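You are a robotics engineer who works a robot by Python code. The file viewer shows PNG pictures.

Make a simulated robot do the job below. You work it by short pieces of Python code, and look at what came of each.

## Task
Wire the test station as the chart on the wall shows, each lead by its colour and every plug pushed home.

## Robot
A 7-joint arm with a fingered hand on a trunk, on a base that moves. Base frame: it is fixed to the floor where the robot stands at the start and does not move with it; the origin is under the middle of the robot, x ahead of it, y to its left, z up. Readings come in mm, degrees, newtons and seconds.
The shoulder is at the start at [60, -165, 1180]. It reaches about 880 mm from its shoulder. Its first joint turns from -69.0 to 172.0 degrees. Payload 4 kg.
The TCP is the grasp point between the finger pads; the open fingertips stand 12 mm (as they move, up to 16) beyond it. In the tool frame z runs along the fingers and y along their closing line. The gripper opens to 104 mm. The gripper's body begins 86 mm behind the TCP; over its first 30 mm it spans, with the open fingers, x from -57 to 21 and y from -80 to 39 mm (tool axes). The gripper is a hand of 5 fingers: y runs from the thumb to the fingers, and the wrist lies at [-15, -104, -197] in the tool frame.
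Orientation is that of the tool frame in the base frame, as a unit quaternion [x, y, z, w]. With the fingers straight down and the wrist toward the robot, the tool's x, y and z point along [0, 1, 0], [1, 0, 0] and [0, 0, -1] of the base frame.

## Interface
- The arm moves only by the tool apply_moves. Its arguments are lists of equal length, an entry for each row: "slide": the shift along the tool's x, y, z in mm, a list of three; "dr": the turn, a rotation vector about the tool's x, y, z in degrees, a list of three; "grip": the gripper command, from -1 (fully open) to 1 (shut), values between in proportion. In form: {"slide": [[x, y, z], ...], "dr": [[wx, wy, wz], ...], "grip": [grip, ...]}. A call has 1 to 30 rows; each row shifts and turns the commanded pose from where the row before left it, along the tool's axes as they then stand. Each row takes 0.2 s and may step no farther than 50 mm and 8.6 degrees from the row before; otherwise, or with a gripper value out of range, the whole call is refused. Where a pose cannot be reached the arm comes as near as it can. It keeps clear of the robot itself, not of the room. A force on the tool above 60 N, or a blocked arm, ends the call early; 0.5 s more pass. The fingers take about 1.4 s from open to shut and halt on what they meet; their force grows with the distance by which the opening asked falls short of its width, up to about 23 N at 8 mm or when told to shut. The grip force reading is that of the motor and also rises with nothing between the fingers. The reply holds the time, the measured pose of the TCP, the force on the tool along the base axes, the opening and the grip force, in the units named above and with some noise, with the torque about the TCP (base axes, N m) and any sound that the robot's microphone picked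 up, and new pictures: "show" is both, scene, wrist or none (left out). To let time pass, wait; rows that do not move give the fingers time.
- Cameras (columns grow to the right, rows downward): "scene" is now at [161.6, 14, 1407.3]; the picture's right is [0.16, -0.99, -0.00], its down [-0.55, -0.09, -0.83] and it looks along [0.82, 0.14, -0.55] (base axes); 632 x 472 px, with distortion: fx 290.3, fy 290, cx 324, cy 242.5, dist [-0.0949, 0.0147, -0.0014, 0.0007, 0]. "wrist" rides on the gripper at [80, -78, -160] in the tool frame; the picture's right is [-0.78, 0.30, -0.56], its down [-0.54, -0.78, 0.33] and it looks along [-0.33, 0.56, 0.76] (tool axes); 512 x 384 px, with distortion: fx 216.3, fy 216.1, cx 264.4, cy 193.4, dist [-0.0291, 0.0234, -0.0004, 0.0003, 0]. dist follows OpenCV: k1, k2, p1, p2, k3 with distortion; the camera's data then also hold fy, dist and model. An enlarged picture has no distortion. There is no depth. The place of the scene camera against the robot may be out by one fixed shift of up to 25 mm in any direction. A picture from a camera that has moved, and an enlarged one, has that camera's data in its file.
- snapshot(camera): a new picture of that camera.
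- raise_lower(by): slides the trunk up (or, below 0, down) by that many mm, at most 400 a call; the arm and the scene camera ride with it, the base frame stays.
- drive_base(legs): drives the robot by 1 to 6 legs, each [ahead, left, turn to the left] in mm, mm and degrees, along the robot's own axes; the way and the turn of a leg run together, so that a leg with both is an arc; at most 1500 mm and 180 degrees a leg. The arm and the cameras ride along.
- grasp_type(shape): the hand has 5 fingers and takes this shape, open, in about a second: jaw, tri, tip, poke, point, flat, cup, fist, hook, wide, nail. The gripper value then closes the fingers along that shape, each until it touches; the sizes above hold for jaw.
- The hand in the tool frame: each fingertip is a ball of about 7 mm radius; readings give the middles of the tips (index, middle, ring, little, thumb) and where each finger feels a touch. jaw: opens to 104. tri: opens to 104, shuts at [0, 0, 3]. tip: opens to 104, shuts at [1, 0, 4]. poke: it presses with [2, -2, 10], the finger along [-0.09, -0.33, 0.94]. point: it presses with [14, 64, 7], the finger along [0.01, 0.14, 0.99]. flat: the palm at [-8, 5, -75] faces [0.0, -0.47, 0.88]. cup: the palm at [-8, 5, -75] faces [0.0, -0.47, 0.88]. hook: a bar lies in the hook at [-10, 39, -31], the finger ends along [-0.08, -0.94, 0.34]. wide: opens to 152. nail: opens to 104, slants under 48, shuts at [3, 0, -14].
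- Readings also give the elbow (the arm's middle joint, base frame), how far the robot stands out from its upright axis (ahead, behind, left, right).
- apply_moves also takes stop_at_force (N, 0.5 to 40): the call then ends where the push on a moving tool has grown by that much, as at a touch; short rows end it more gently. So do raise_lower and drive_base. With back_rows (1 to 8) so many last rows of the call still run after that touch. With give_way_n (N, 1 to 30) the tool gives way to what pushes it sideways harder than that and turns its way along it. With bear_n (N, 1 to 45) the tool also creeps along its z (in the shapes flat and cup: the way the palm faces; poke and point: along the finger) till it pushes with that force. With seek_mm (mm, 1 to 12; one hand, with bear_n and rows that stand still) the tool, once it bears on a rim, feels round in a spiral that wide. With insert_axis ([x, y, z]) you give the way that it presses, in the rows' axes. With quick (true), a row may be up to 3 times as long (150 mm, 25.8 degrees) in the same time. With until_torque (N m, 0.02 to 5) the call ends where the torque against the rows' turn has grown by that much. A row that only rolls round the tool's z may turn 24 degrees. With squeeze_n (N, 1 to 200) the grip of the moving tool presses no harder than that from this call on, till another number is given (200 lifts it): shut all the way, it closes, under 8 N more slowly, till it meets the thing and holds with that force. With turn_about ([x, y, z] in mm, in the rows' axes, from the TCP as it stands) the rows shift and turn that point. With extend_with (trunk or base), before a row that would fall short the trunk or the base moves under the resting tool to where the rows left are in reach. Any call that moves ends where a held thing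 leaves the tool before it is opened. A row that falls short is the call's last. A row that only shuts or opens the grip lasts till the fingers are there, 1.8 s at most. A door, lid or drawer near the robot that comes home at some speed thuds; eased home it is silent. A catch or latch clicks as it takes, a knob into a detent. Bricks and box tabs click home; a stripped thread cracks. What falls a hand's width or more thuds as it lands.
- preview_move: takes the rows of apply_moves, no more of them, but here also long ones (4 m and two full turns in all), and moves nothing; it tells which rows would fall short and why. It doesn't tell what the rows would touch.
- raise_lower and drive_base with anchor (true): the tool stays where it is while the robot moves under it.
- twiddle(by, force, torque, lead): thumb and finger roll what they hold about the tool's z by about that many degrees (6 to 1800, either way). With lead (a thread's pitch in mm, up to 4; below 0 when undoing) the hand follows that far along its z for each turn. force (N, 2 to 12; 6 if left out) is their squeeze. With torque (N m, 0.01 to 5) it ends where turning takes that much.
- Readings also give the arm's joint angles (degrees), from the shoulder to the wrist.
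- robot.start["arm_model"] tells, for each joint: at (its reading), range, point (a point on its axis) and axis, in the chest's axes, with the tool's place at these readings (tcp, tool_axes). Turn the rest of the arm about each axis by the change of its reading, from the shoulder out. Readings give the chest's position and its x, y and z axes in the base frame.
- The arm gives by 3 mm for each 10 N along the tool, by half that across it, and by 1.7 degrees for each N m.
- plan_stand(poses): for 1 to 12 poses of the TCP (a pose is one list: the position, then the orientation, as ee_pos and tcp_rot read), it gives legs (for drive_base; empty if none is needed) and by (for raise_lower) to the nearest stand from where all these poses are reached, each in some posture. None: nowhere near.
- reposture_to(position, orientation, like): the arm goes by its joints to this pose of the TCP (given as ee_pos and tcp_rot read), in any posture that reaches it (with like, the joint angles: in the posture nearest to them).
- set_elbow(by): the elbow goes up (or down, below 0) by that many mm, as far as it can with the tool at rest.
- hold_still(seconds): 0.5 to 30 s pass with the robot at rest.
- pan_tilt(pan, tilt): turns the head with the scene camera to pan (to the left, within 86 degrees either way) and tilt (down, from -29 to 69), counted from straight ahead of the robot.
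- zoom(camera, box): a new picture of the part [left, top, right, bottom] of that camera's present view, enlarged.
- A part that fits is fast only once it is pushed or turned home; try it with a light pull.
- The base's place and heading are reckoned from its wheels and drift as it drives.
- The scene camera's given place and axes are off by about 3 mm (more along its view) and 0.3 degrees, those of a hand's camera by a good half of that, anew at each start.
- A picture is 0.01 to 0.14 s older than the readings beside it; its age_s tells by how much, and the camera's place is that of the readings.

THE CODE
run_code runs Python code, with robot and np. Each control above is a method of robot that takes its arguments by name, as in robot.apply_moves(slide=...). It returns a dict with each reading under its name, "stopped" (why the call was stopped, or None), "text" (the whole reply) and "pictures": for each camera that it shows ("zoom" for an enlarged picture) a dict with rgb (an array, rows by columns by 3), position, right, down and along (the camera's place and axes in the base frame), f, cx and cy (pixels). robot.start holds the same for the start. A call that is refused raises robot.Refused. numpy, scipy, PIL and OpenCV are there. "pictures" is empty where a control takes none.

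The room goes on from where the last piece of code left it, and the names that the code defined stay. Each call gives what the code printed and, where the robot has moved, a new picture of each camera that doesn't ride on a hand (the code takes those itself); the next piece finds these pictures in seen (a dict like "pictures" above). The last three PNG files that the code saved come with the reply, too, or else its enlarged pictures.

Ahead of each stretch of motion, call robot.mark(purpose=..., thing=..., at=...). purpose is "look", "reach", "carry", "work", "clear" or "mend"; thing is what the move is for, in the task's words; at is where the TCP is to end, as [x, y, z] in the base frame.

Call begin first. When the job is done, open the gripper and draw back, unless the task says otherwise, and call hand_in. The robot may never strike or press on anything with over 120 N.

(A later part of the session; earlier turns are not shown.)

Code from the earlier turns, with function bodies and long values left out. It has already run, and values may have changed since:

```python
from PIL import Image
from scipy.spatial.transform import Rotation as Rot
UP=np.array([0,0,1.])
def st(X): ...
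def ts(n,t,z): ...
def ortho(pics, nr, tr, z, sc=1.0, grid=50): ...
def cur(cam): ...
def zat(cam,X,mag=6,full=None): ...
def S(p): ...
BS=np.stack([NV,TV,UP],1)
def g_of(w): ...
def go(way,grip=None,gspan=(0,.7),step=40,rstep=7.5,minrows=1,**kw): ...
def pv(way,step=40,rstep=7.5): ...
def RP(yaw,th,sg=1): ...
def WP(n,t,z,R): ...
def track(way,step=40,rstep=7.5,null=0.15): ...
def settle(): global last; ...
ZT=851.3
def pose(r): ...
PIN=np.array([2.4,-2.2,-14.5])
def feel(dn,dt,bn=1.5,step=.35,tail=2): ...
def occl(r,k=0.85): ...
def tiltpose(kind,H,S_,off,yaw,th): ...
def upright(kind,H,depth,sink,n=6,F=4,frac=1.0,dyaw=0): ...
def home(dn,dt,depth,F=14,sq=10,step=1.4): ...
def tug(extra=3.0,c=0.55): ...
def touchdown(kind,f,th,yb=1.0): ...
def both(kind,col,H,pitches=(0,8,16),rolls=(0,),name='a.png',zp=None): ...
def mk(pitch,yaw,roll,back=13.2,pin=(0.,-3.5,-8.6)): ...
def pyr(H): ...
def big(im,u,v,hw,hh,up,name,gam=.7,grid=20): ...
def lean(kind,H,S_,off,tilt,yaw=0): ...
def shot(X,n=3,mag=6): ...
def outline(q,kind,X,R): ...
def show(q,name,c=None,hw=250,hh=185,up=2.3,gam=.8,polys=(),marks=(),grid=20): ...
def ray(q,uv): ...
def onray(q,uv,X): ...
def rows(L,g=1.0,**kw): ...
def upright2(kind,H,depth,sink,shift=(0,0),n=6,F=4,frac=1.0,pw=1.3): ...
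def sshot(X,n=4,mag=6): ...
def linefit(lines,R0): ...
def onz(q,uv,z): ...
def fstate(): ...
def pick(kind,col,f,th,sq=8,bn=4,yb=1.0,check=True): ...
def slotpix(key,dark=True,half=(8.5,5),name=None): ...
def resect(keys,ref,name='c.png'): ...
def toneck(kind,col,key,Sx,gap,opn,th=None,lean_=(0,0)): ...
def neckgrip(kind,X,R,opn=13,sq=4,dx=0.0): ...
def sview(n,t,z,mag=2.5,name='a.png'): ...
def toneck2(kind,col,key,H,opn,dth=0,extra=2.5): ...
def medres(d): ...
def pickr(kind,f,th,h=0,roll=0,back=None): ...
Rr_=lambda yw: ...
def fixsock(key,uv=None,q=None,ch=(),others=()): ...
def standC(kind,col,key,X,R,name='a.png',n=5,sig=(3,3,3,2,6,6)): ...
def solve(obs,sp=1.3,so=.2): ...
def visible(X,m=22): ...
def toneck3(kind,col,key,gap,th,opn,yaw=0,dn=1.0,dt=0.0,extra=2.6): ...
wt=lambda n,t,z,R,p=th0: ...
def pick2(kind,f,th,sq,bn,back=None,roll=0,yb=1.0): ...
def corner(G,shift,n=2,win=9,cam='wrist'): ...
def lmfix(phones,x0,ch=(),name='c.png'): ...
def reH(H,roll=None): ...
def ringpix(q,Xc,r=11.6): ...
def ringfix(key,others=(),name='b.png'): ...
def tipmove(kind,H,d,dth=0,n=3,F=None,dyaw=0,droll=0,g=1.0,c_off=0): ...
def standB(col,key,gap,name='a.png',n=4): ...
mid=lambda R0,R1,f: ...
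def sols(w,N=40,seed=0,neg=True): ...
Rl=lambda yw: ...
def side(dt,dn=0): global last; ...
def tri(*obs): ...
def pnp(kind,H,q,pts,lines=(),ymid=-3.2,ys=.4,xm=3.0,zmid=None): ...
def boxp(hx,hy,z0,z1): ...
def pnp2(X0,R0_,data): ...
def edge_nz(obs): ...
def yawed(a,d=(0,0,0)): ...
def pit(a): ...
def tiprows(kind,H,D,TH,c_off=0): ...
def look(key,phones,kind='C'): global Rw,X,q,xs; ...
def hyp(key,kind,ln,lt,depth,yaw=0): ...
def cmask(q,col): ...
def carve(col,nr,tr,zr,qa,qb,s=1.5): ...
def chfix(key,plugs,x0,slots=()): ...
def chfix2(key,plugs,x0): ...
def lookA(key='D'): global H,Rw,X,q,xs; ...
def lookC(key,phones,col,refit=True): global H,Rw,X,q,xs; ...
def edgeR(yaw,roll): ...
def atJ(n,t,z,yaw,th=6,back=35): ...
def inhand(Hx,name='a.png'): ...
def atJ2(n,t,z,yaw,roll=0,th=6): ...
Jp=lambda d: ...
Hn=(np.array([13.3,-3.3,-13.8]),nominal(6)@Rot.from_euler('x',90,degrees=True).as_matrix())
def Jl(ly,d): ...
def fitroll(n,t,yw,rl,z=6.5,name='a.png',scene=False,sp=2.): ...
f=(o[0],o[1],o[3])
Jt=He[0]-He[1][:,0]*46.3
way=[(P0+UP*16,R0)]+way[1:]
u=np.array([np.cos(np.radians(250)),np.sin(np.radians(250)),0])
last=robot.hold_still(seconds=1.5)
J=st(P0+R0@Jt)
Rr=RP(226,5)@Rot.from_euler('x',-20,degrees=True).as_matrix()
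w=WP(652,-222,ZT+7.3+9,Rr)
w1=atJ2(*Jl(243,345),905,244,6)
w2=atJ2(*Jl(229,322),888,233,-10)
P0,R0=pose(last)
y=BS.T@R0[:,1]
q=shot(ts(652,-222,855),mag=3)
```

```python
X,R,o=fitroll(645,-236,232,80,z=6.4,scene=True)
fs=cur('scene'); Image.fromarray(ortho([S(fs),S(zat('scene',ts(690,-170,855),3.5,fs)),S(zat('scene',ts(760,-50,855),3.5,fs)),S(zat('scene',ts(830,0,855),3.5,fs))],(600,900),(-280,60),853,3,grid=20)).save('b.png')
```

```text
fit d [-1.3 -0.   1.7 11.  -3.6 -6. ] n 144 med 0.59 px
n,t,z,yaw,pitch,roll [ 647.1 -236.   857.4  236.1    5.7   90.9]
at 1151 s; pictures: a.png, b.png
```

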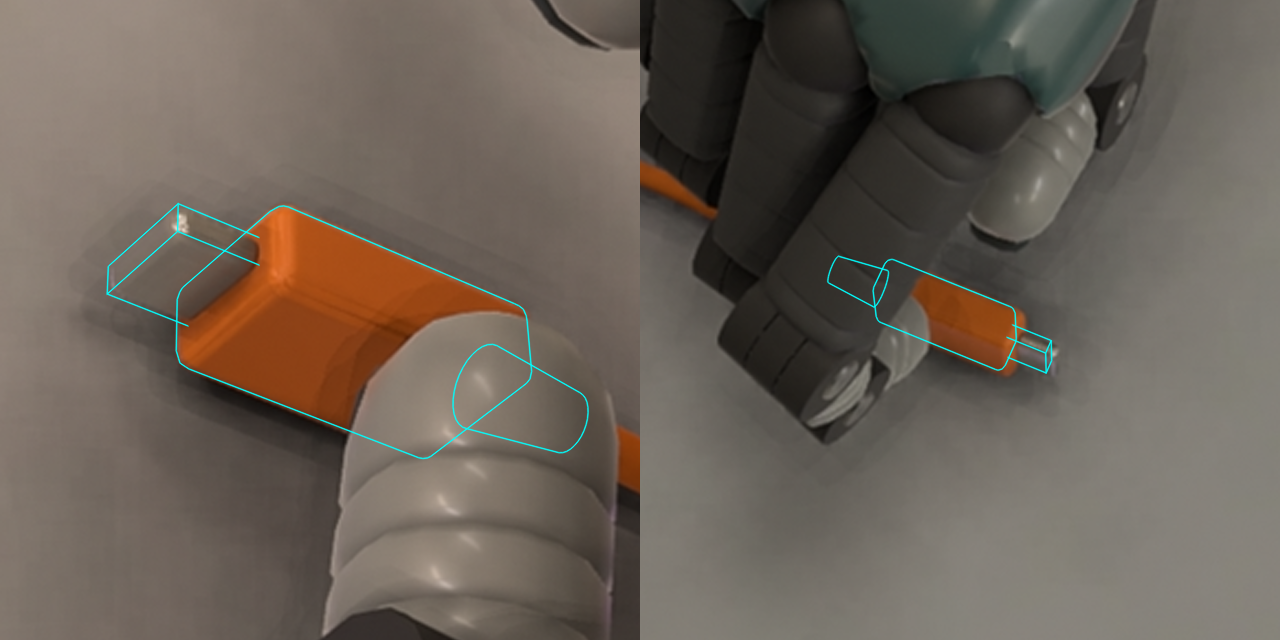

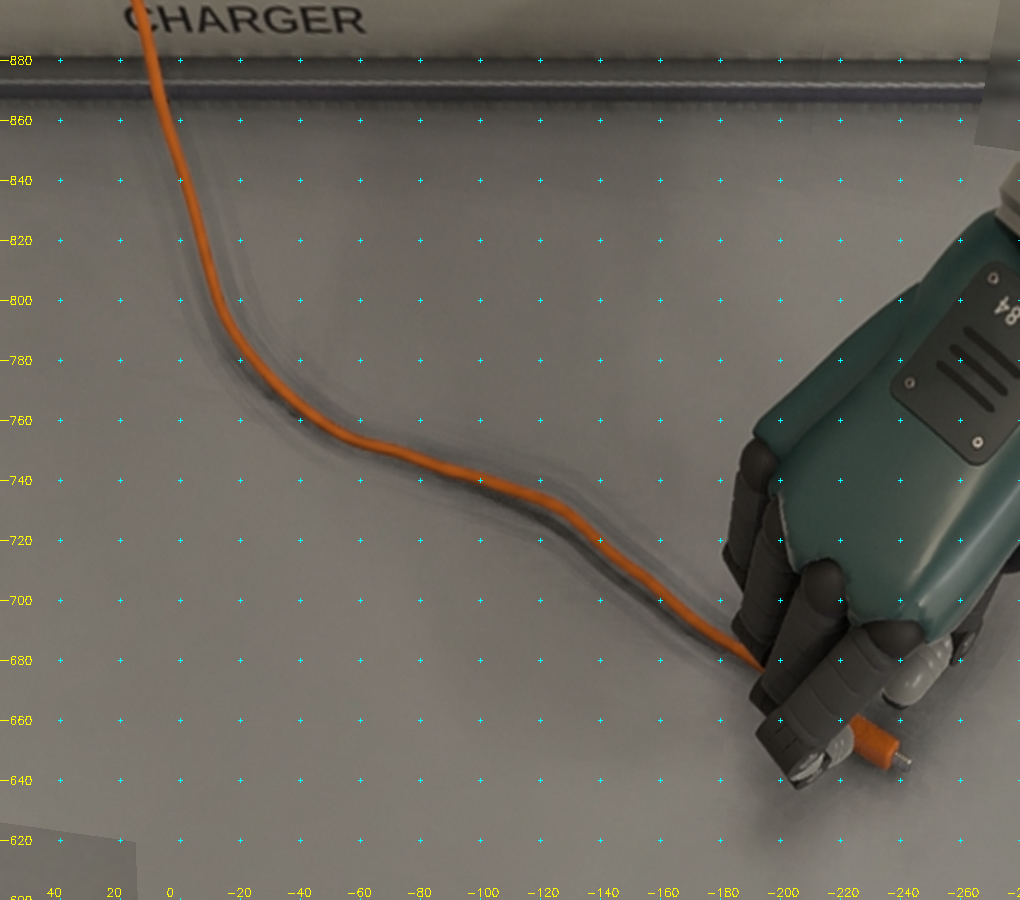

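```python
He=(np.array([18.5,-3.3,-13.3]),Hn[1]); Jt=He[0]-He[1][:,0]*46.3
f=(646.6,-236.0,236.0)
way=[pickr('C',f,6,5,0,16.5),atJ2(*Jl(230,325),900,245,15),atJ2(*Jl(240,335),925,275,50),atJ2(*Jl(246,345),930,310,78),atJ2(*Jl(248,362),930,338,88)]
for w in way: print(st(w[0]),'cam',st(w[0]+w[1]@[80,-78,-160]),'wrist',st(w[0]+w[1]@[-15,-104,-197]),'knuckle',st(w[0]+w[1]@[0,58,-55]))
track(way,step=35); pv(way)
```

```text
[ 654.5 -220.4  848.9] cam [ 684.  -316.1 1016.4] wrist [ 760.6 -249.1 1043.3] knuckle [ 609.6 -183.2  903.6]
[ 691.4 -271.8  884.5] cam [ 693.8 -342.3 1066.5] wrist [ 751.8 -260.8 1099.1] knuckle [ 630.2 -237.   922.3]
[ 756.5 -314.5  912.7] cam [ 684.1 -383.9 1080.1] wrist [ 671.7 -286.2 1117.3] knuckle [ 677.1 -315.6  903.5]
[ 801.3 -324.5  923.6] cam [ 728.7 -467.5 1034.7] wrist [ 649.4 -405.6 1065.8] knuckle [ 747.4 -362.3  878.3]
[ 809.2 -328.7  926.2] cam [ 805.8 -504.9 1010. ] wrist [ 704.9 -492.1 1036.9] knuckle [ 782.6 -379.1  870.1]
0 [ 651. -220.  866.] [  64.   63.  -96.  106.  132.  -69. -100.] e0 0 wr [ 790. -315. 1013.] el [ 629. -555. 1152.]
3 [ 654. -220.  849.] [ 60.  59. -89. 113. 108. -73. -86.] e0 0 wr [ 767. -259. 1038.] el [ 641. -538. 1135.]
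6 [ 695. -275.  887.] [ 67.  63. -88. 122.  93. -83. -85.] e0 0 wr [ 750. -262. 1103.] el [ 634. -554. 1164.]
9 [ 731. -302.  904.] [ 69.  68. -89. 131.  75. -84. -93.] e0 0 wr [ 711. -272. 1125.] el [ 615. -573. 1179.]
12 [ 760. -315.  914.] [  65.   75.  -90.  138.   52.  -79. -102.] e0 0 wr [ 668. -293. 1117.] el [ 582. -594. 1184.]
15 [ 787. -322.  920.] [  56.   87.  -88.  138.   37.  -54. -120.] e0 0 wr [ 652. -354. 1095.] el [ 521. -624. 1209.]
18 [ 803. -325.  924.] [  45.   94.  -84.  130.   30.  -21. -135.] e0 0 wr [ 656. -421. 1062.] el [ 488. -633. 1234.]
21 [ 809. -328.  926.] [ -28.  104.  -21.  116.   28.   14. -140.] e0 0 wr [ 697. -484. 1041.] el [ 539. -612. 1289.]
22 [ 809. -329.  926.] [ -29.  103.  -19.  114.   17.   18. -132.] e0 0 wr [ 705. -492. 1037.] el [ 537. -614. 1282.]
22 rows: every row is in reach
fingertips at the last pose, as now bent (base frame): [[870.0, -104.0, 910.0], [851.0, -134.0, 933.0], [833.0, -141.0, 936.0], [821.0, -143.0, 937.0], [869.0, -104.0, 947.0]]
at 1151 s; pictures: scene
```

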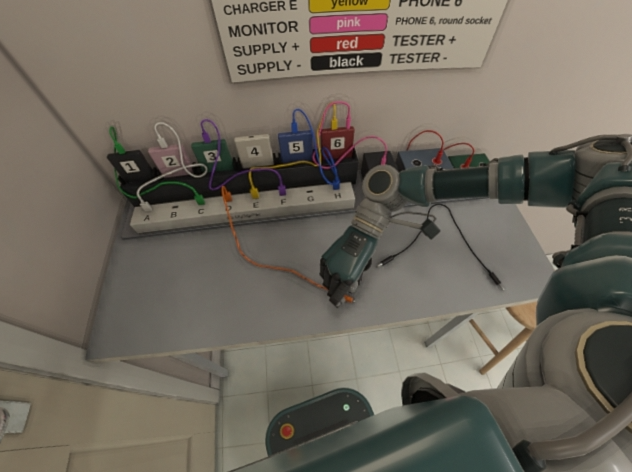

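```python
AJ=np.array([912,4,943.])
def atJ3(ly,e,d,yaw,pitch):
    p=AJ+d*np.array([np.cos(np.radians(ly))*np.cos(np.radians(e)),np.sin(np.radians(ly))*np.cos(np.radians(e)),np.sin(np.radians(e))])
    R=RP(yaw,6-pitch); return (ts(*p)-R@Jt,R)
way=[pickr('C',f,6,5,0,16.5),atJ3(226,-3,318,238,8),atJ3(238,18,330,243,32),atJ3(246,34,360,246,52)]
for w in way: print(st(w[0]),'cam',st(w[0]+w[1]@[80,-78,-160]),'wrist',st(w[0]+w[1]@[-15,-104,-197]),'knuckle',st(w[0]+w[1]@[0,58,-55]),'axis',BS.T@w[1]@He[1][:,0])
track(way,step=35); pv(way)
```

```text
[ 654.5 -220.4  848.9] cam [ 684.  -316.1 1016.4] wrist [ 760.6 -249.1 1043.3] knuckle [ 609.6 -183.2  903.6] axis [-0.6 -0.8 -0. ]
[ 674.3 -245.5  907.3] cam [ 695.2 -359.4 1064.4] wrist [ 766.8 -293.7 1104.7] knuckle [ 624.1 -216.4  962.2] axis [-0.5 -0.8 -0.1]
[ 735.1 -275.6 1016.6] cam [ 740.1 -437.6 1125.3] wrist [ 794.7 -387.8 1200.2] knuckle [ 672.5 -270.8 1066. ] axis [-0.4 -0.8 -0.5]
[ 785.1 -272.9 1111.9] cam [ 787.  -460.5 1165.5] wrist [ 826.7 -435.1 1259.5] knuckle [ 716.  -285.4 1150.1] axis [-0.3 -0.6 -0.8]
0 [ 651. -220.  866.] [  64.   63.  -96.  106.  132.  -69. -100.] e0 0 wr [ 790. -315. 1013.] el [ 629. -555. 1152.]
3 [ 653. -220.  849.] [ 60.  59. -89. 112. 109. -73. -86.] e0 0 wr [ 768. -261. 1037.] el [ 640. -539. 1134.]
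6 [ 682. -250.  923.] [ 62.  70. -79. 119. 112. -77. -95.] e0 0 wr [ 770. -308. 1121.] el [ 604. -578. 1170.]
9 [ 732. -275. 1012.] [  63.   79.  -66.  115.  127.  -80. -118.] e0 0 wr [ 794. -385. 1197.] el [ 562. -606. 1200.]
12 [ 778. -275. 1098.] [  61.   80.  -54.  107.  140.  -84. -132.] e0 0 wr [ 822. -431. 1252.] el [ 559. -608. 1203.]
13 [ 785. -273. 1112.] [  59.   79.  -50.  105.  141.  -85. -133.] e0 0 wr [ 827. -435. 1260.] el [ 563. -606. 1199.]
12 rows: every row is in reach
fingertips at the last pose, as now bent (base frame): [[810.0, -51.0, 1120.0], [830.0, -70.0, 1153.0], [833.0, -67.0, 1171.0], [835.0, -63.0, 1183.0], [847.0, -57.0, 1121.0]]
at 1151 s; pictures: scene
```

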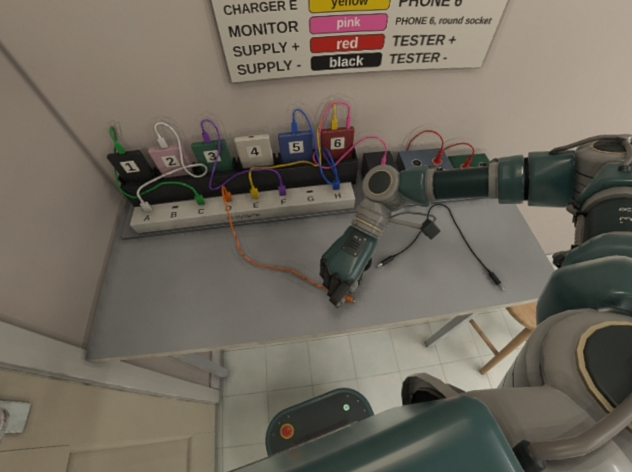

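```python
wh=pickr('C',f,6,13,0,17.0)
robot.mark(purpose='mend',thing='orange lead, small plug (stands on edge)',at=wh[0].tolist())
go([wh],step=14); settle()
X,R,o=fitroll(646.6,-236,236,90,z=6.2,sp=1.5,name='b.png'); f=(o[0],o[1],o[3])
ok=pick2('C',f,6,13,2.3,back=17.0,yb=0)
He=inhand(He,'a.png'); Jt=He[0]-He[1][:,0]*46.3; print(He[0],He[1].round(2))
```

```text
t 1152.8 tcp [ 655.  -221.2  857.2] F [0.8 0.2 0.3] w 20.3 ff 0.2 q [78, 56, -109, 115, 111, -65, -85] stopped None
   | joints allow a turn about the tool's z of: [100.0, -160.0]
   rows 4 err [ 0.3 -1.2  0.2] [-0.4 -0.3  0.2]
fit d [ 0.4 -0.1  1.1  2.6  2.8 -2. ] n 97 med 0.45 px
n,t,z,yaw,pitch,roll [ 647.3 -236.9  857.6  233.2    1.9   92.6]
t 1153.9 tcp [ 656.6 -220.7  847.6] F [ 0.1 -1.2  0.2] w 20.3 ff 0.1 q [77, 57, -109, 114, 111, -63, -85] stopped None
   | joints allow a turn about the tool's z of: [110.0, -160.0]
   rows 1 err [ 0.3  0.6 -1.3] [ 0.2 -0.2 -0.1]
t 1155.6 tcp [ 655.5 -219.2  842.6] F [-0.3 -0.5  0.4] w 20.6 ff 0.0 q [76, 57, -109, 114, 111, -62, -85] stopped stopped in row 6: the force on the tool changed by as much as was asked; the commanded pose now lies on the row's line, as far along as the tool got
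   | touch: [[2.5, 18.1, -7.1], -, -, -, -]
   | joints allow a turn about the tool's z of: [200.0, -160.0]
   | stopped in row 6: the force on the tool changed by as much as was asked; the commanded pose now lies on the row's line, as far along as the tool got
touch after descent [[2.5, 18.1, -7.1], None, None, None, None] pin [ 656.7 -221.2  857.3]
t 1157.3 tcp [ 655.7 -219.7  842.1] F [ 0.7 -0.   1.9] w 2.2 ff 13.1 q [76, 57, -109, 114, 111, -62, -85] stopped None
   | mean force: [-0.13, 0.4, 1.33]
   | touch: [[5.2, 2.7, -13.2], -, -, -, [3.4, -5.4, -14.4]]
   | joints allow a turn about the tool's z of: [200.0, -160.0]
['mean force: [-0.13, 0.4, 1.33]'] touch [[5.2, 2.7, -13.2], [3.4, -5.4, -14.4]] tips [5.8, 5.5, -14.3] [3.4, -10.1, -15.8] w 2.2 ff 13.1
fit d [  0.9   0.2   2.7  13.5 -11.5  -4.4] n 69 med 0.73 px
front [ 649.6 -237.7  857.1] yaw 244.0 pitch 5.4 J [ 669.8 -196.3  852.7]
[ 19.4  -6.  -13.1] [[ 1.  -0.1 -0.2]
 [-0.2 -0.2 -0.9]
 [ 0.   1.  -0.2]]
at 1157 s; pictures: scene, b.png, a.png
```

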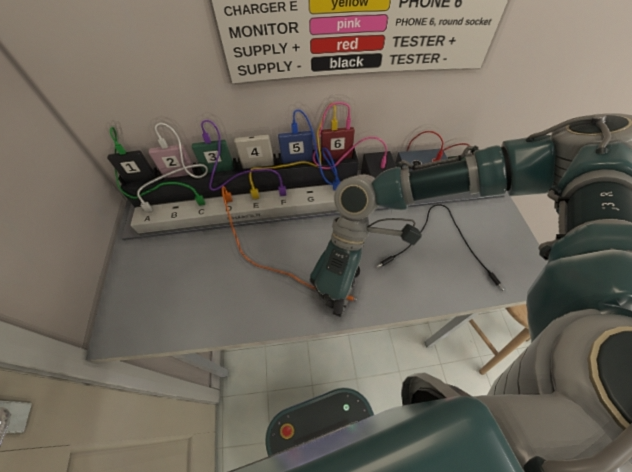

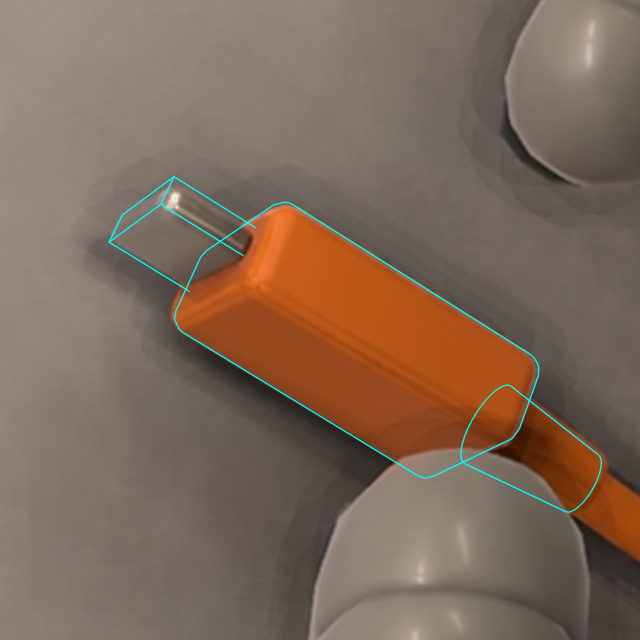

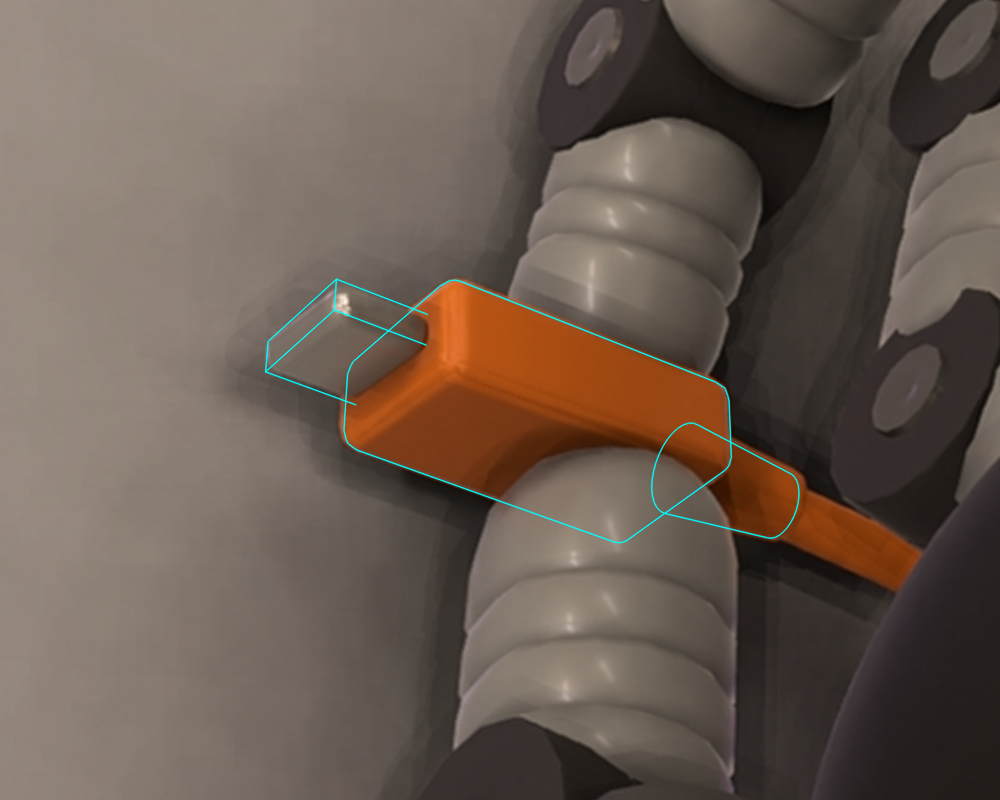

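```python
Hc=(He[0],He[1]@Rot.from_euler('x',-4,degrees=True).as_matrix())
def atJ4(ly,e,d,yaw,pitch,roll=0):
    p=AJ+d*np.array([np.cos(np.radians(ly))*np.cos(np.radians(e)),np.sin(np.radians(ly))*np.cos(np.radians(e)),np.sin(np.radians(e))])
    Rp=edgeR(yaw,90); Rp=Rot.from_rotvec(Rp[:,2]*np.radians(pitch)).as_matrix()@Rp
    if Rp[2,0]>0 and pitch>0: Rp=edgeR(yaw,90); Rp=Rot.from_rotvec(-Rp[:,2]*np.radians(pitch)).as_matrix()@Rp
    Rp=Rp@Rot.from_euler('x',roll,degrees=True).as_matrix(); R=Rp@Hc[1].T; return (ts(*p)-R@Jt,R)
P0,R0=pose(last)
way=[(P0+UP*16,R0),atJ4(226,-2,320,246,6,6),atJ4(238,18,330,247,32,2),atJ4(247,34,358,247,53)]
for w in way: print(st(w[0]),'cam',st(w[0]+w[1]@[80,-78,-160]),'wrist',st(w[0]+w[1]@[-15,-104,-197]),'axis',BS.T@w[1]@He[1][:,0])
track(way,step=35); pv(way)
```

```text
[ 655.7 -219.7  858.1] cam [ 679.7 -317.3 1025.4] wrist [ 759.4 -254.4 1052.8] axis [-0.4 -0.9  0.1]
[ 676.9 -247.3  916.2] cam [ 699.6 -376.1 1061.1] wrist [ 776.  -317.5 1103.6] axis [-0.4 -0.9 -0.1]
[ 735.9 -274.8 1020.4] cam [ 751.3 -453.  1098.4] wrist [ 818.7 -417.4 1170.9] axis [-0.3 -0.8 -0.5]
[ 789.6 -272.7 1114.7] cam [ 803.9 -466.8 1129.1] wrist [ 861.1 -457.9 1217. ] axis [-0.2 -0.6 -0.8]
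0 [ 656. -220.  842.] [  71.   57. -103.  113.  109.  -65.  -84.] e0 0 wr [ 760. -255. 1037.] el [ 659. -531. 1163.]
3 [ 680. -249.  923.] [  67.   70.  -85.  116.  119.  -74. -100.] e0 0 wr [ 778. -325. 1109.] el [ 602. -583. 1181.]
6 [ 732. -274. 1014.] [  62.   78.  -69.  108.  139.  -81. -125.] e0 0 wr [ 816. -413. 1168.] el [ 563. -607. 1197.]
9 [ 782. -275. 1101.] [  54.   76.  -51.   98.  151.  -89. -135.] e0 0 wr [ 855. -455. 1211.] el [ 571. -602. 1184.]
10 [ 790. -273. 1115.] [  50.   73.  -43.   96.  151.  -90. -135.] e0 0 wr [ 862. -458. 1217.] el [ 576. -597. 1172.]
9 rows: every row is in reach
fingertips at the last pose, as now bent (base frame): [[830.0, -56.0, 1120.0], [847.0, -79.0, 1152.0], [854.0, -76.0, 1169.0], [859.0, -73.0, 1180.0], [846.0, -57.0, 1120.0]]
at 1157 s; pictures: scene
```

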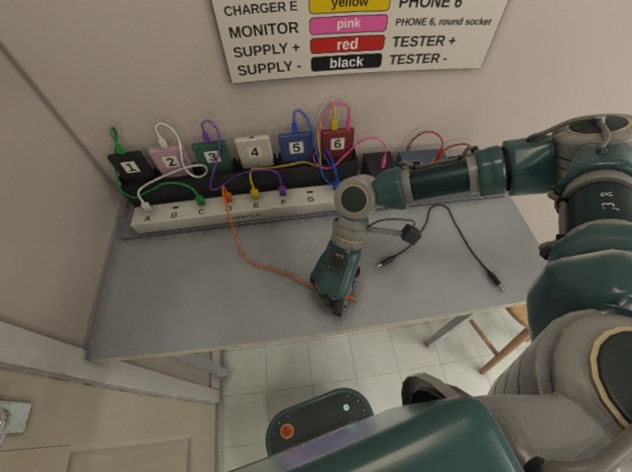

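```python
robot.mark(purpose='mend',thing='orange lead: set a bend in the wide plane of the plug',at=way[-1][0].tolist())
go(way,step=28,rstep=6); last=robot.hold_still(seconds=1.0); fstate()
He2=inhand(He,'a.png'); print(He2[0],He2[1].round(2))
show(sshot(ts(830,-170,1060),mag=2),'b.png',grid=0)
```

```text
t 1160.2 tcp [ 791.2 -273.6 1114.2] F [0.1 0.2 0.4] w 1.3 ff 13.2 q [82, 78, -84, 96, 159, -86, -143] stopped None
   | touch: [[2.1, 1.4, -13.4], -, -, -, [3.4, -5.4, -13.4]]
   | joints allow a turn about the tool's z of: [10.0, -50.0]
   rows 12 err [ 1.6 -0.9 -0.6] [-0.2  0.1 -0.2]
['mean force: [-0.03, -0.2, -0.28]'] touch [[5.1, 0.8, -14.3], [3.7, -4.3, -13.7]] tips [5.0, 5.7, -14.0] [2.9, -11.1, -15.6] w 1.2 ff 13.0
fit d [ 0.6 -1.1 -0.3 -3.6  3.  -3.9] n 70 med 0.50 px
front [ 785.7 -296.8 1105.5] yaw 241.9 pitch -48.7 J [ 800.  -269.9 1140.3]
[ 20.1  -5.5 -14.1] [[ 1.   0.  -0.1]
 [-0.1 -0.2 -1. ]
 [-0.1  1.  -0.2]]
at 1161 s; pictures: scene, a.png, b.png
```

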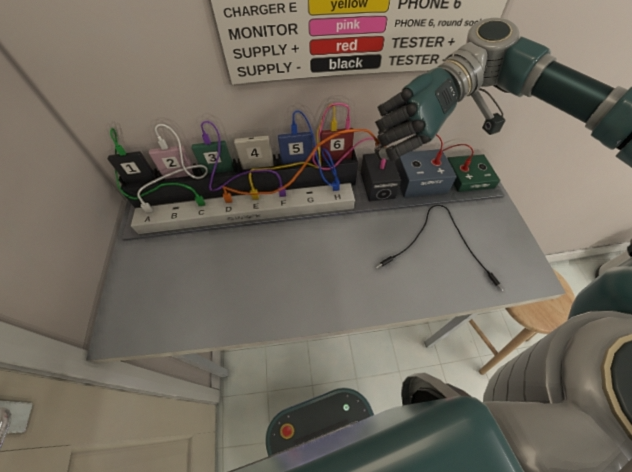

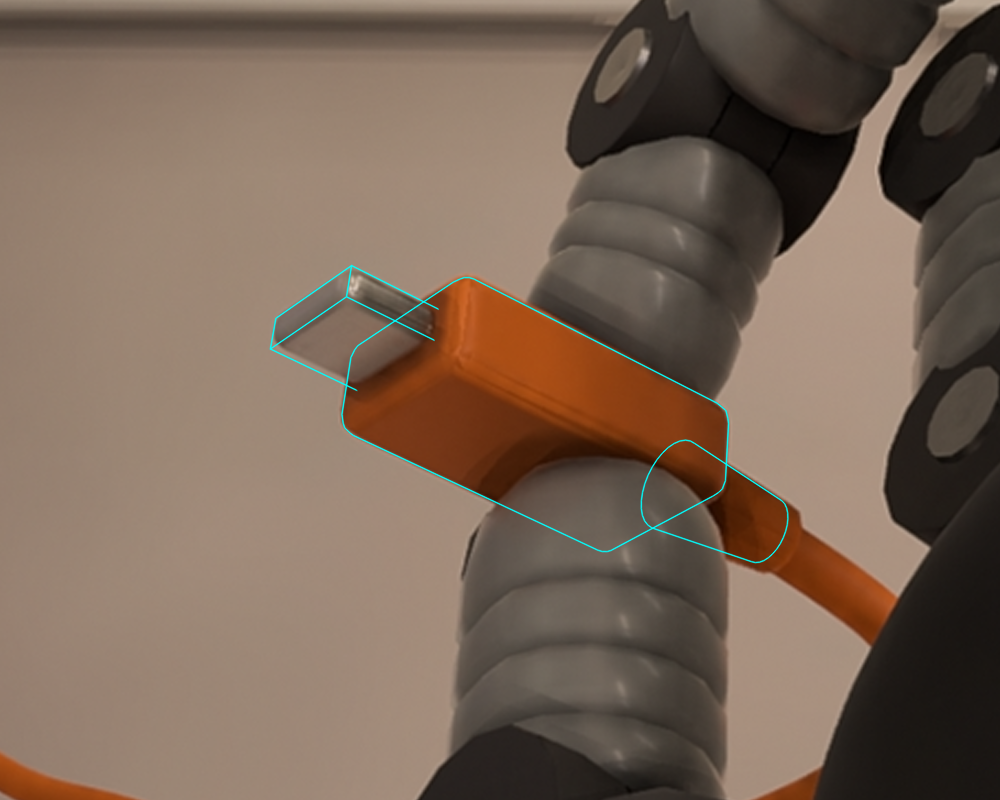

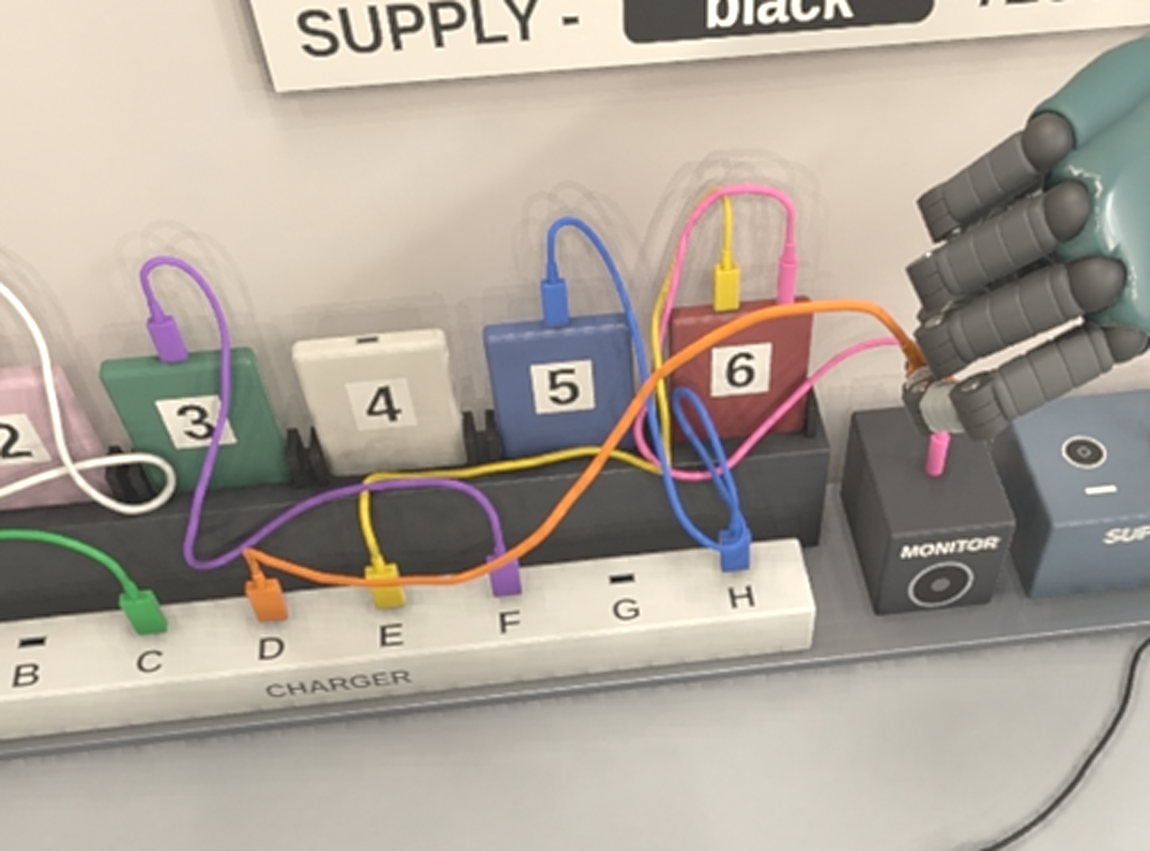

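```python
u=np.array([np.cos(np.radians(247))*np.cos(np.radians(38)),np.sin(np.radians(247))*np.cos(np.radians(38)),np.sin(np.radians(38))])
rows([u*5]*2+[u*2.5]*4,stop_at_force=1.6); last=robot.hold_still(seconds=1.0); fstate()
He2=inhand(He2,'a.png'); print(He2[0],He2[1].round(2))
show(sshot(ts(830,-170,1060),mag=2),'b.png',grid=0)
```

```text
t 1163.0 tcp [ 784.  -288.  1124.7] F [-1.   0.1 -1.1] w 1.2 ff 13.0 q [83, 80, -82, 97, 160, -88, -142] stopped None
   | touch: [[4.8, 0.8, -13.9], -, -, -, [3.6, -4.5, -14.1]]
   | joints allow a turn about the tool's z of: [10.0, -50.0]
['mean force: [-0.02, 0.17, -0.2]'] touch [[4.8, 0.9, -13.6], [4.7, -6.0, -14.1]] tips [6.4, 6.1, -14.1] [4.2, -11.5, -15.6] w 1.9 ff 13.1
fit d [ 0.9 -0.9 -1.2 -3.1  5.  -1.5] n 75 med 0.40 px
front [ 777.  -311.7 1116.4] yaw 234.8 pitch -46.6 J [ 795.4 -285.7 1150. ]
[ 21.1  -4.3 -14.7] [[ 1.   0.1 -0. ]
 [-0.  -0.1 -1. ]
 [-0.1  1.  -0.1]]
at 1164 s; pictures: scene, a.png, b.png
```

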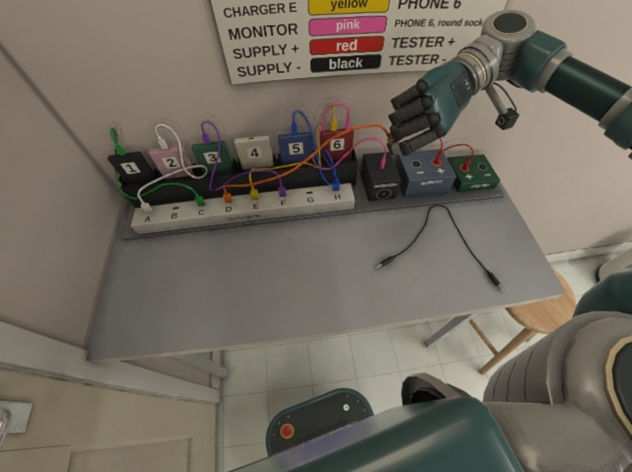

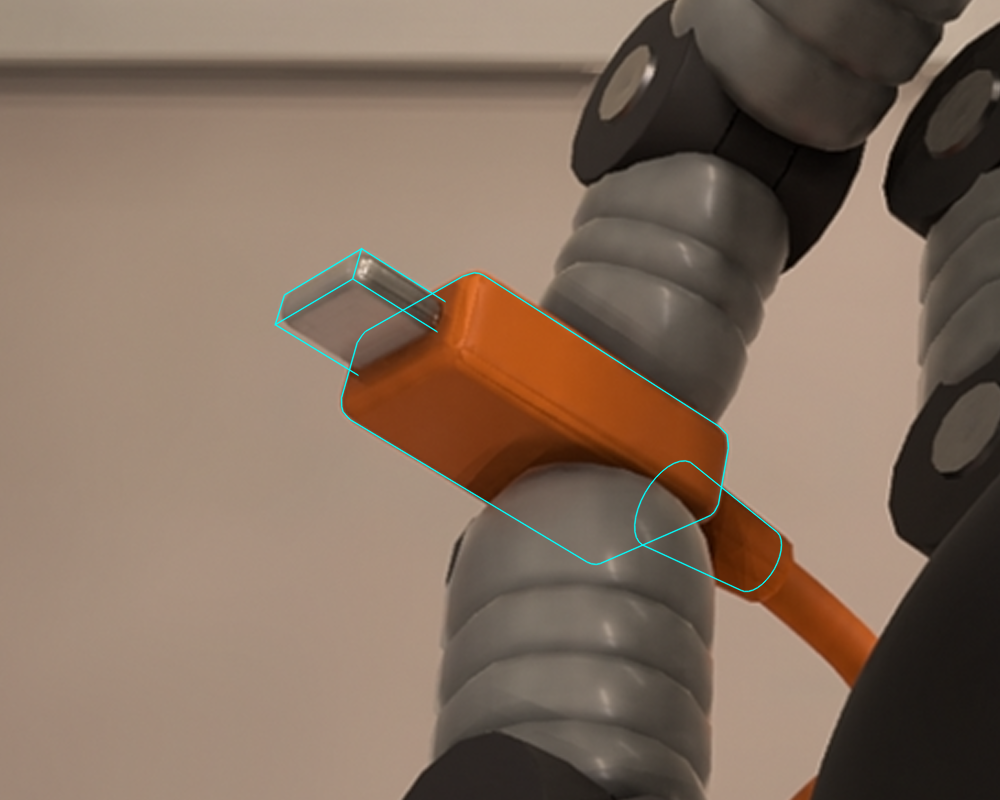

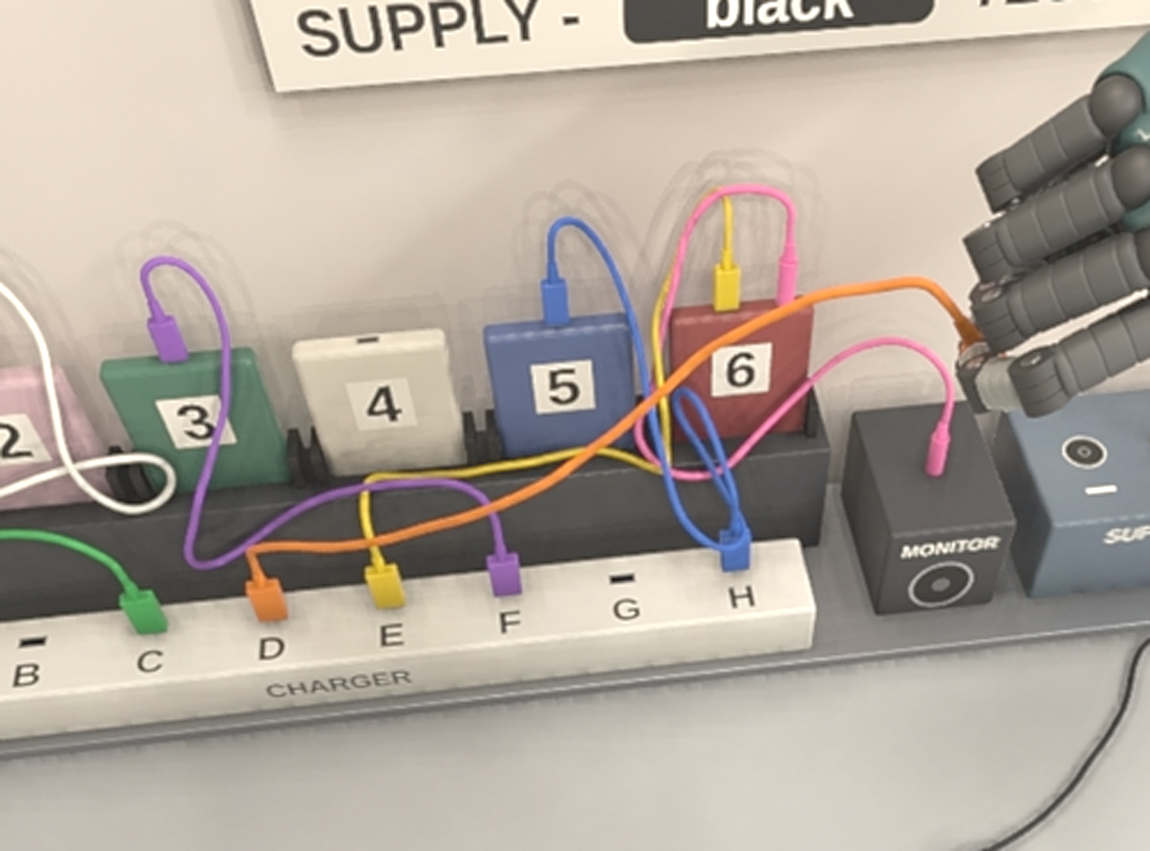

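```python
rows([u*3.5]*2)
He=He2; Hc=He2; Jt=He[0]-He[1][:,0]*46.3
show(sshot(ts(810,-250,1120),mag=3,n=1),'c.png',grid=0)
way=[atJ4(244,28,345,244,36),atJ4(234,10,322,238,12),atJ4(224,-9,305,230,-8,-6)]
for w in way: print(st(w[0]),'cam',st(w[0]+w[1]@[80,-78,-160]),'wrist',st(w[0]+w[1]@[-15,-104,-197]),'axis',BS.T@w[1]@He[1][:,0])
robot.mark(purpose='mend',thing='orange lead, small plug: lay it flat',at=way[-1][0].tolist())
go(way,step=32,rstep=7); settle(); fstate()
He=inhand(He,'a.png'); print(He[0],He[1].round(2))
show(sshot(ts(770,-130,870),mag=2.2),'b.png',grid=0)
```

```text
t 1164.9 tcp [ 783.2 -294.3 1131.5] F [-0.2 -0.3 -0.7] w 1.9 ff 12.5 q [83, 80, -82, 97, 160, -89, -141] stopped None
   | touch: [[5.2, 1.0, -14.0], -, -, -, [4.4, -6.2, -15.0]]
   | joints allow a turn about the tool's z of: [10.0, -50.0]
[ 768.3 -278.3 1080.4] cam [ 784.9 -462.9 1141.4] wrist [ 838.5 -431.9 1226.5] axis [-0.4 -0.7 -0.6]
[ 709.9 -267.5  981.4] cam [ 727.5 -420.2 1101.7] wrist [ 800.  -369.3 1158.5] axis [-0.5 -0.8 -0.2]
[ 673.7 -220.6  886.7] cam [ 711.  -347.6 1030.1] wrist [ 801.9 -299.1 1051.8] axis [-0.6 -0.8  0.1]
t 1167.4 tcp [ 672.8 -218.4  886.3] F [-0.6 -1.2 -0.4] w 1.9 ff 13.2 q [76, 61, -105, 108, 130, -67, -96] stopped None
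   | touch: [[4.8, 1.3, -13.8], -, -, -, [4.4, -6.1, -14.9]]
   | joints allow a turn about the tool's z of: [70.0, -120.0]
   rows 10 err [-0.8  2.2 -0.4] [0.2 0.2 0.1]
['mean force: [0.3, -0.07, -0.01]'] touch [[3.5, 0.4, -13.0], [3.5, -5.7, -14.0]] tips [4.9, 5.3, -14.0] [5.0, -10.8, -15.0] w 1.8 ff 13.1
fit d [-0.1  0.  -1.3 -2.   6.9  1.9] n 71 med 0.44 px
front [ 664.3 -237.2  901.5] yaw 223.0 pitch 6.8 J [ 698.  -205.8  896. ]
[ 21.   -3.  -14.6] [[ 1.   0.   0.1]
 [ 0.1 -0.1 -1. ]
 [-0.   1.  -0.1]]
at 1168 s; pictures: scene, c.png, a.png, b.png
```

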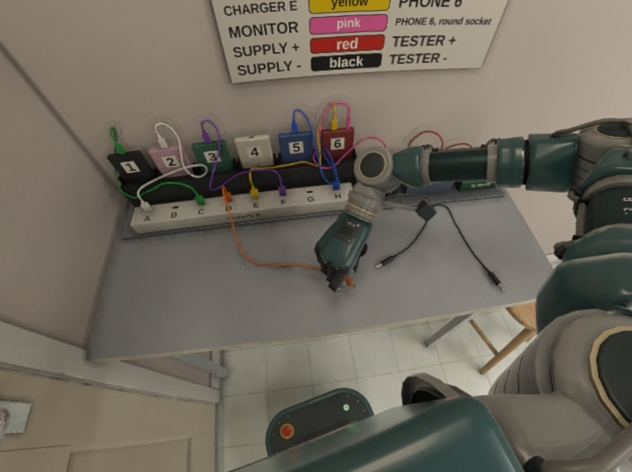

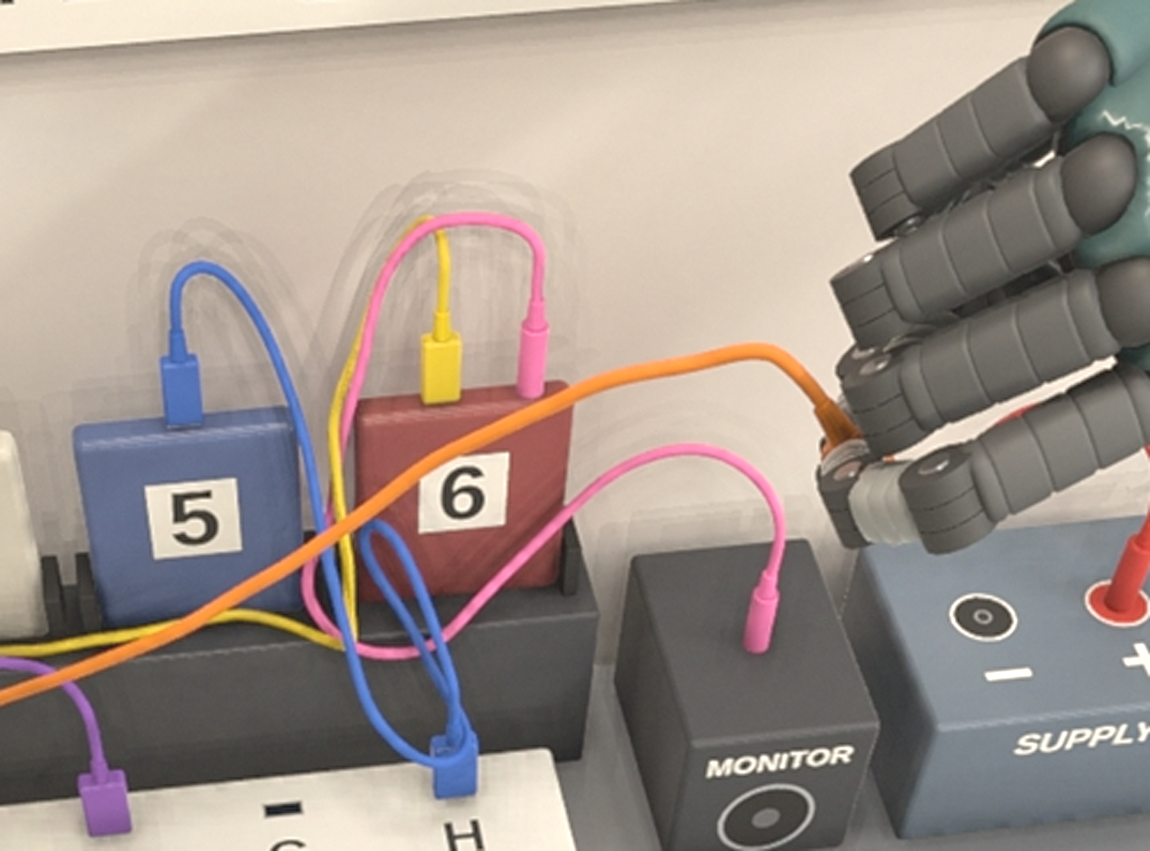

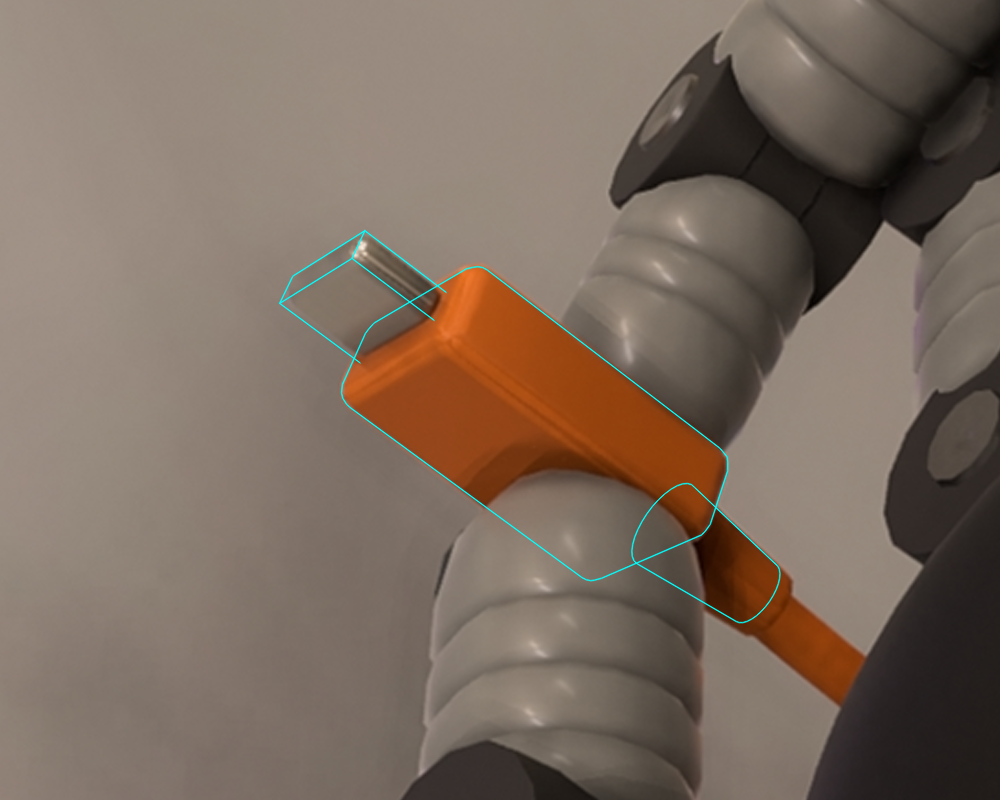

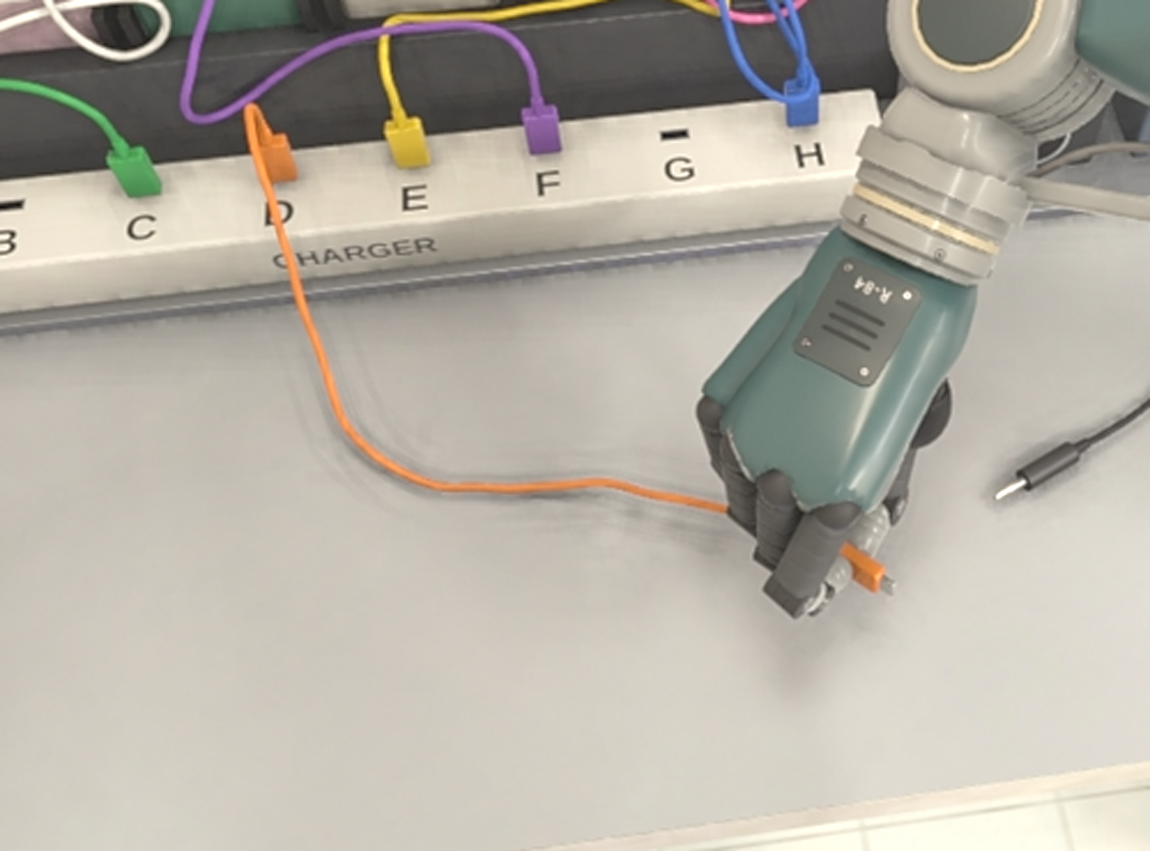

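```python
Rr=RP(228,0)@Rot.from_euler('x',-18,degrees=True).as_matrix(); w=WP(664,-222,ZT+7.3+9,Rr)
go([w],step=16)
rows([(0,0,-1.6)]*7,stop_at_force=2.2); fstate(); P0,R0=pose(last); print('pin',st(P0+R0@PIN))
y=BS.T@R0[:,1]; y[2]=0
rows([(0,0,3),-y*3+[0,0,7],-y*2+[0,0,8]],g=g_of(21),squeeze_n=6.5); settle()
q=shot(ts(662,-225,855),mag=3); show(q,'a.png',grid=0)
show(sshot(ts(770,-130,870),mag=2.2),'b.png',grid=0)
```

```text
t 1168.9 tcp [ 660.4 -216.7  853.2] F [-0.2  0.5 -0.2] w 1.8 ff 13.4 q [69, 62, -104, 106, 132, -64, -106] stopped None
   | touch: [[3.8, 0.4, -12.8], -, -, -, [4.0, -6.8, -13.7]]
   | joints allow a turn about the tool's z of: [60.0, -120.0]
   rows 3 err [-0.3 -0.9 -1.3] [-0.3  0.1 -0.3]
t 1170.6 tcp [ 659.7 -216.   848.3] F [-0.1  0.2  2.7] w 1.7 ff 13.1 q [69, 62, -104, 105, 132, -64, -106] stopped stopped in row 6: the force on the tool changed by as much as was asked; the commanded pose now lies on the row's line, as far along as the tool got
   | touch: [[2.5, 0.9, -13.0], -, -, -, [4.2, -5.9, -13.9]]
   | joints allow a turn about the tool's z of: [60.0, -120.0]
   | stopped in row 6: the force on the tool changed by as much as was asked; the commanded pose now lies on the row's line, as far along as the tool got
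[] touch [[2.5, 0.9, -13.0], [4.2, -5.9, -13.9]] tips [3.8, 6.0, -13.9] [4.3, -11.1, -15.5] w 1.7 ff 13.1
pin [ 662.9 -222.1  861.4]
t 1171.7 tcp [ 663.5 -219.6  867.1] F [-1.1  0.3 -0.4] w 21.0 ff 0.1 q [70, 63, -102, 106, 132, -66, -105] stopped None
   | joints allow a turn about the tool's z of: [70.0, -120.0]
at 1173 s; pictures: scene, a.png, b.png
```

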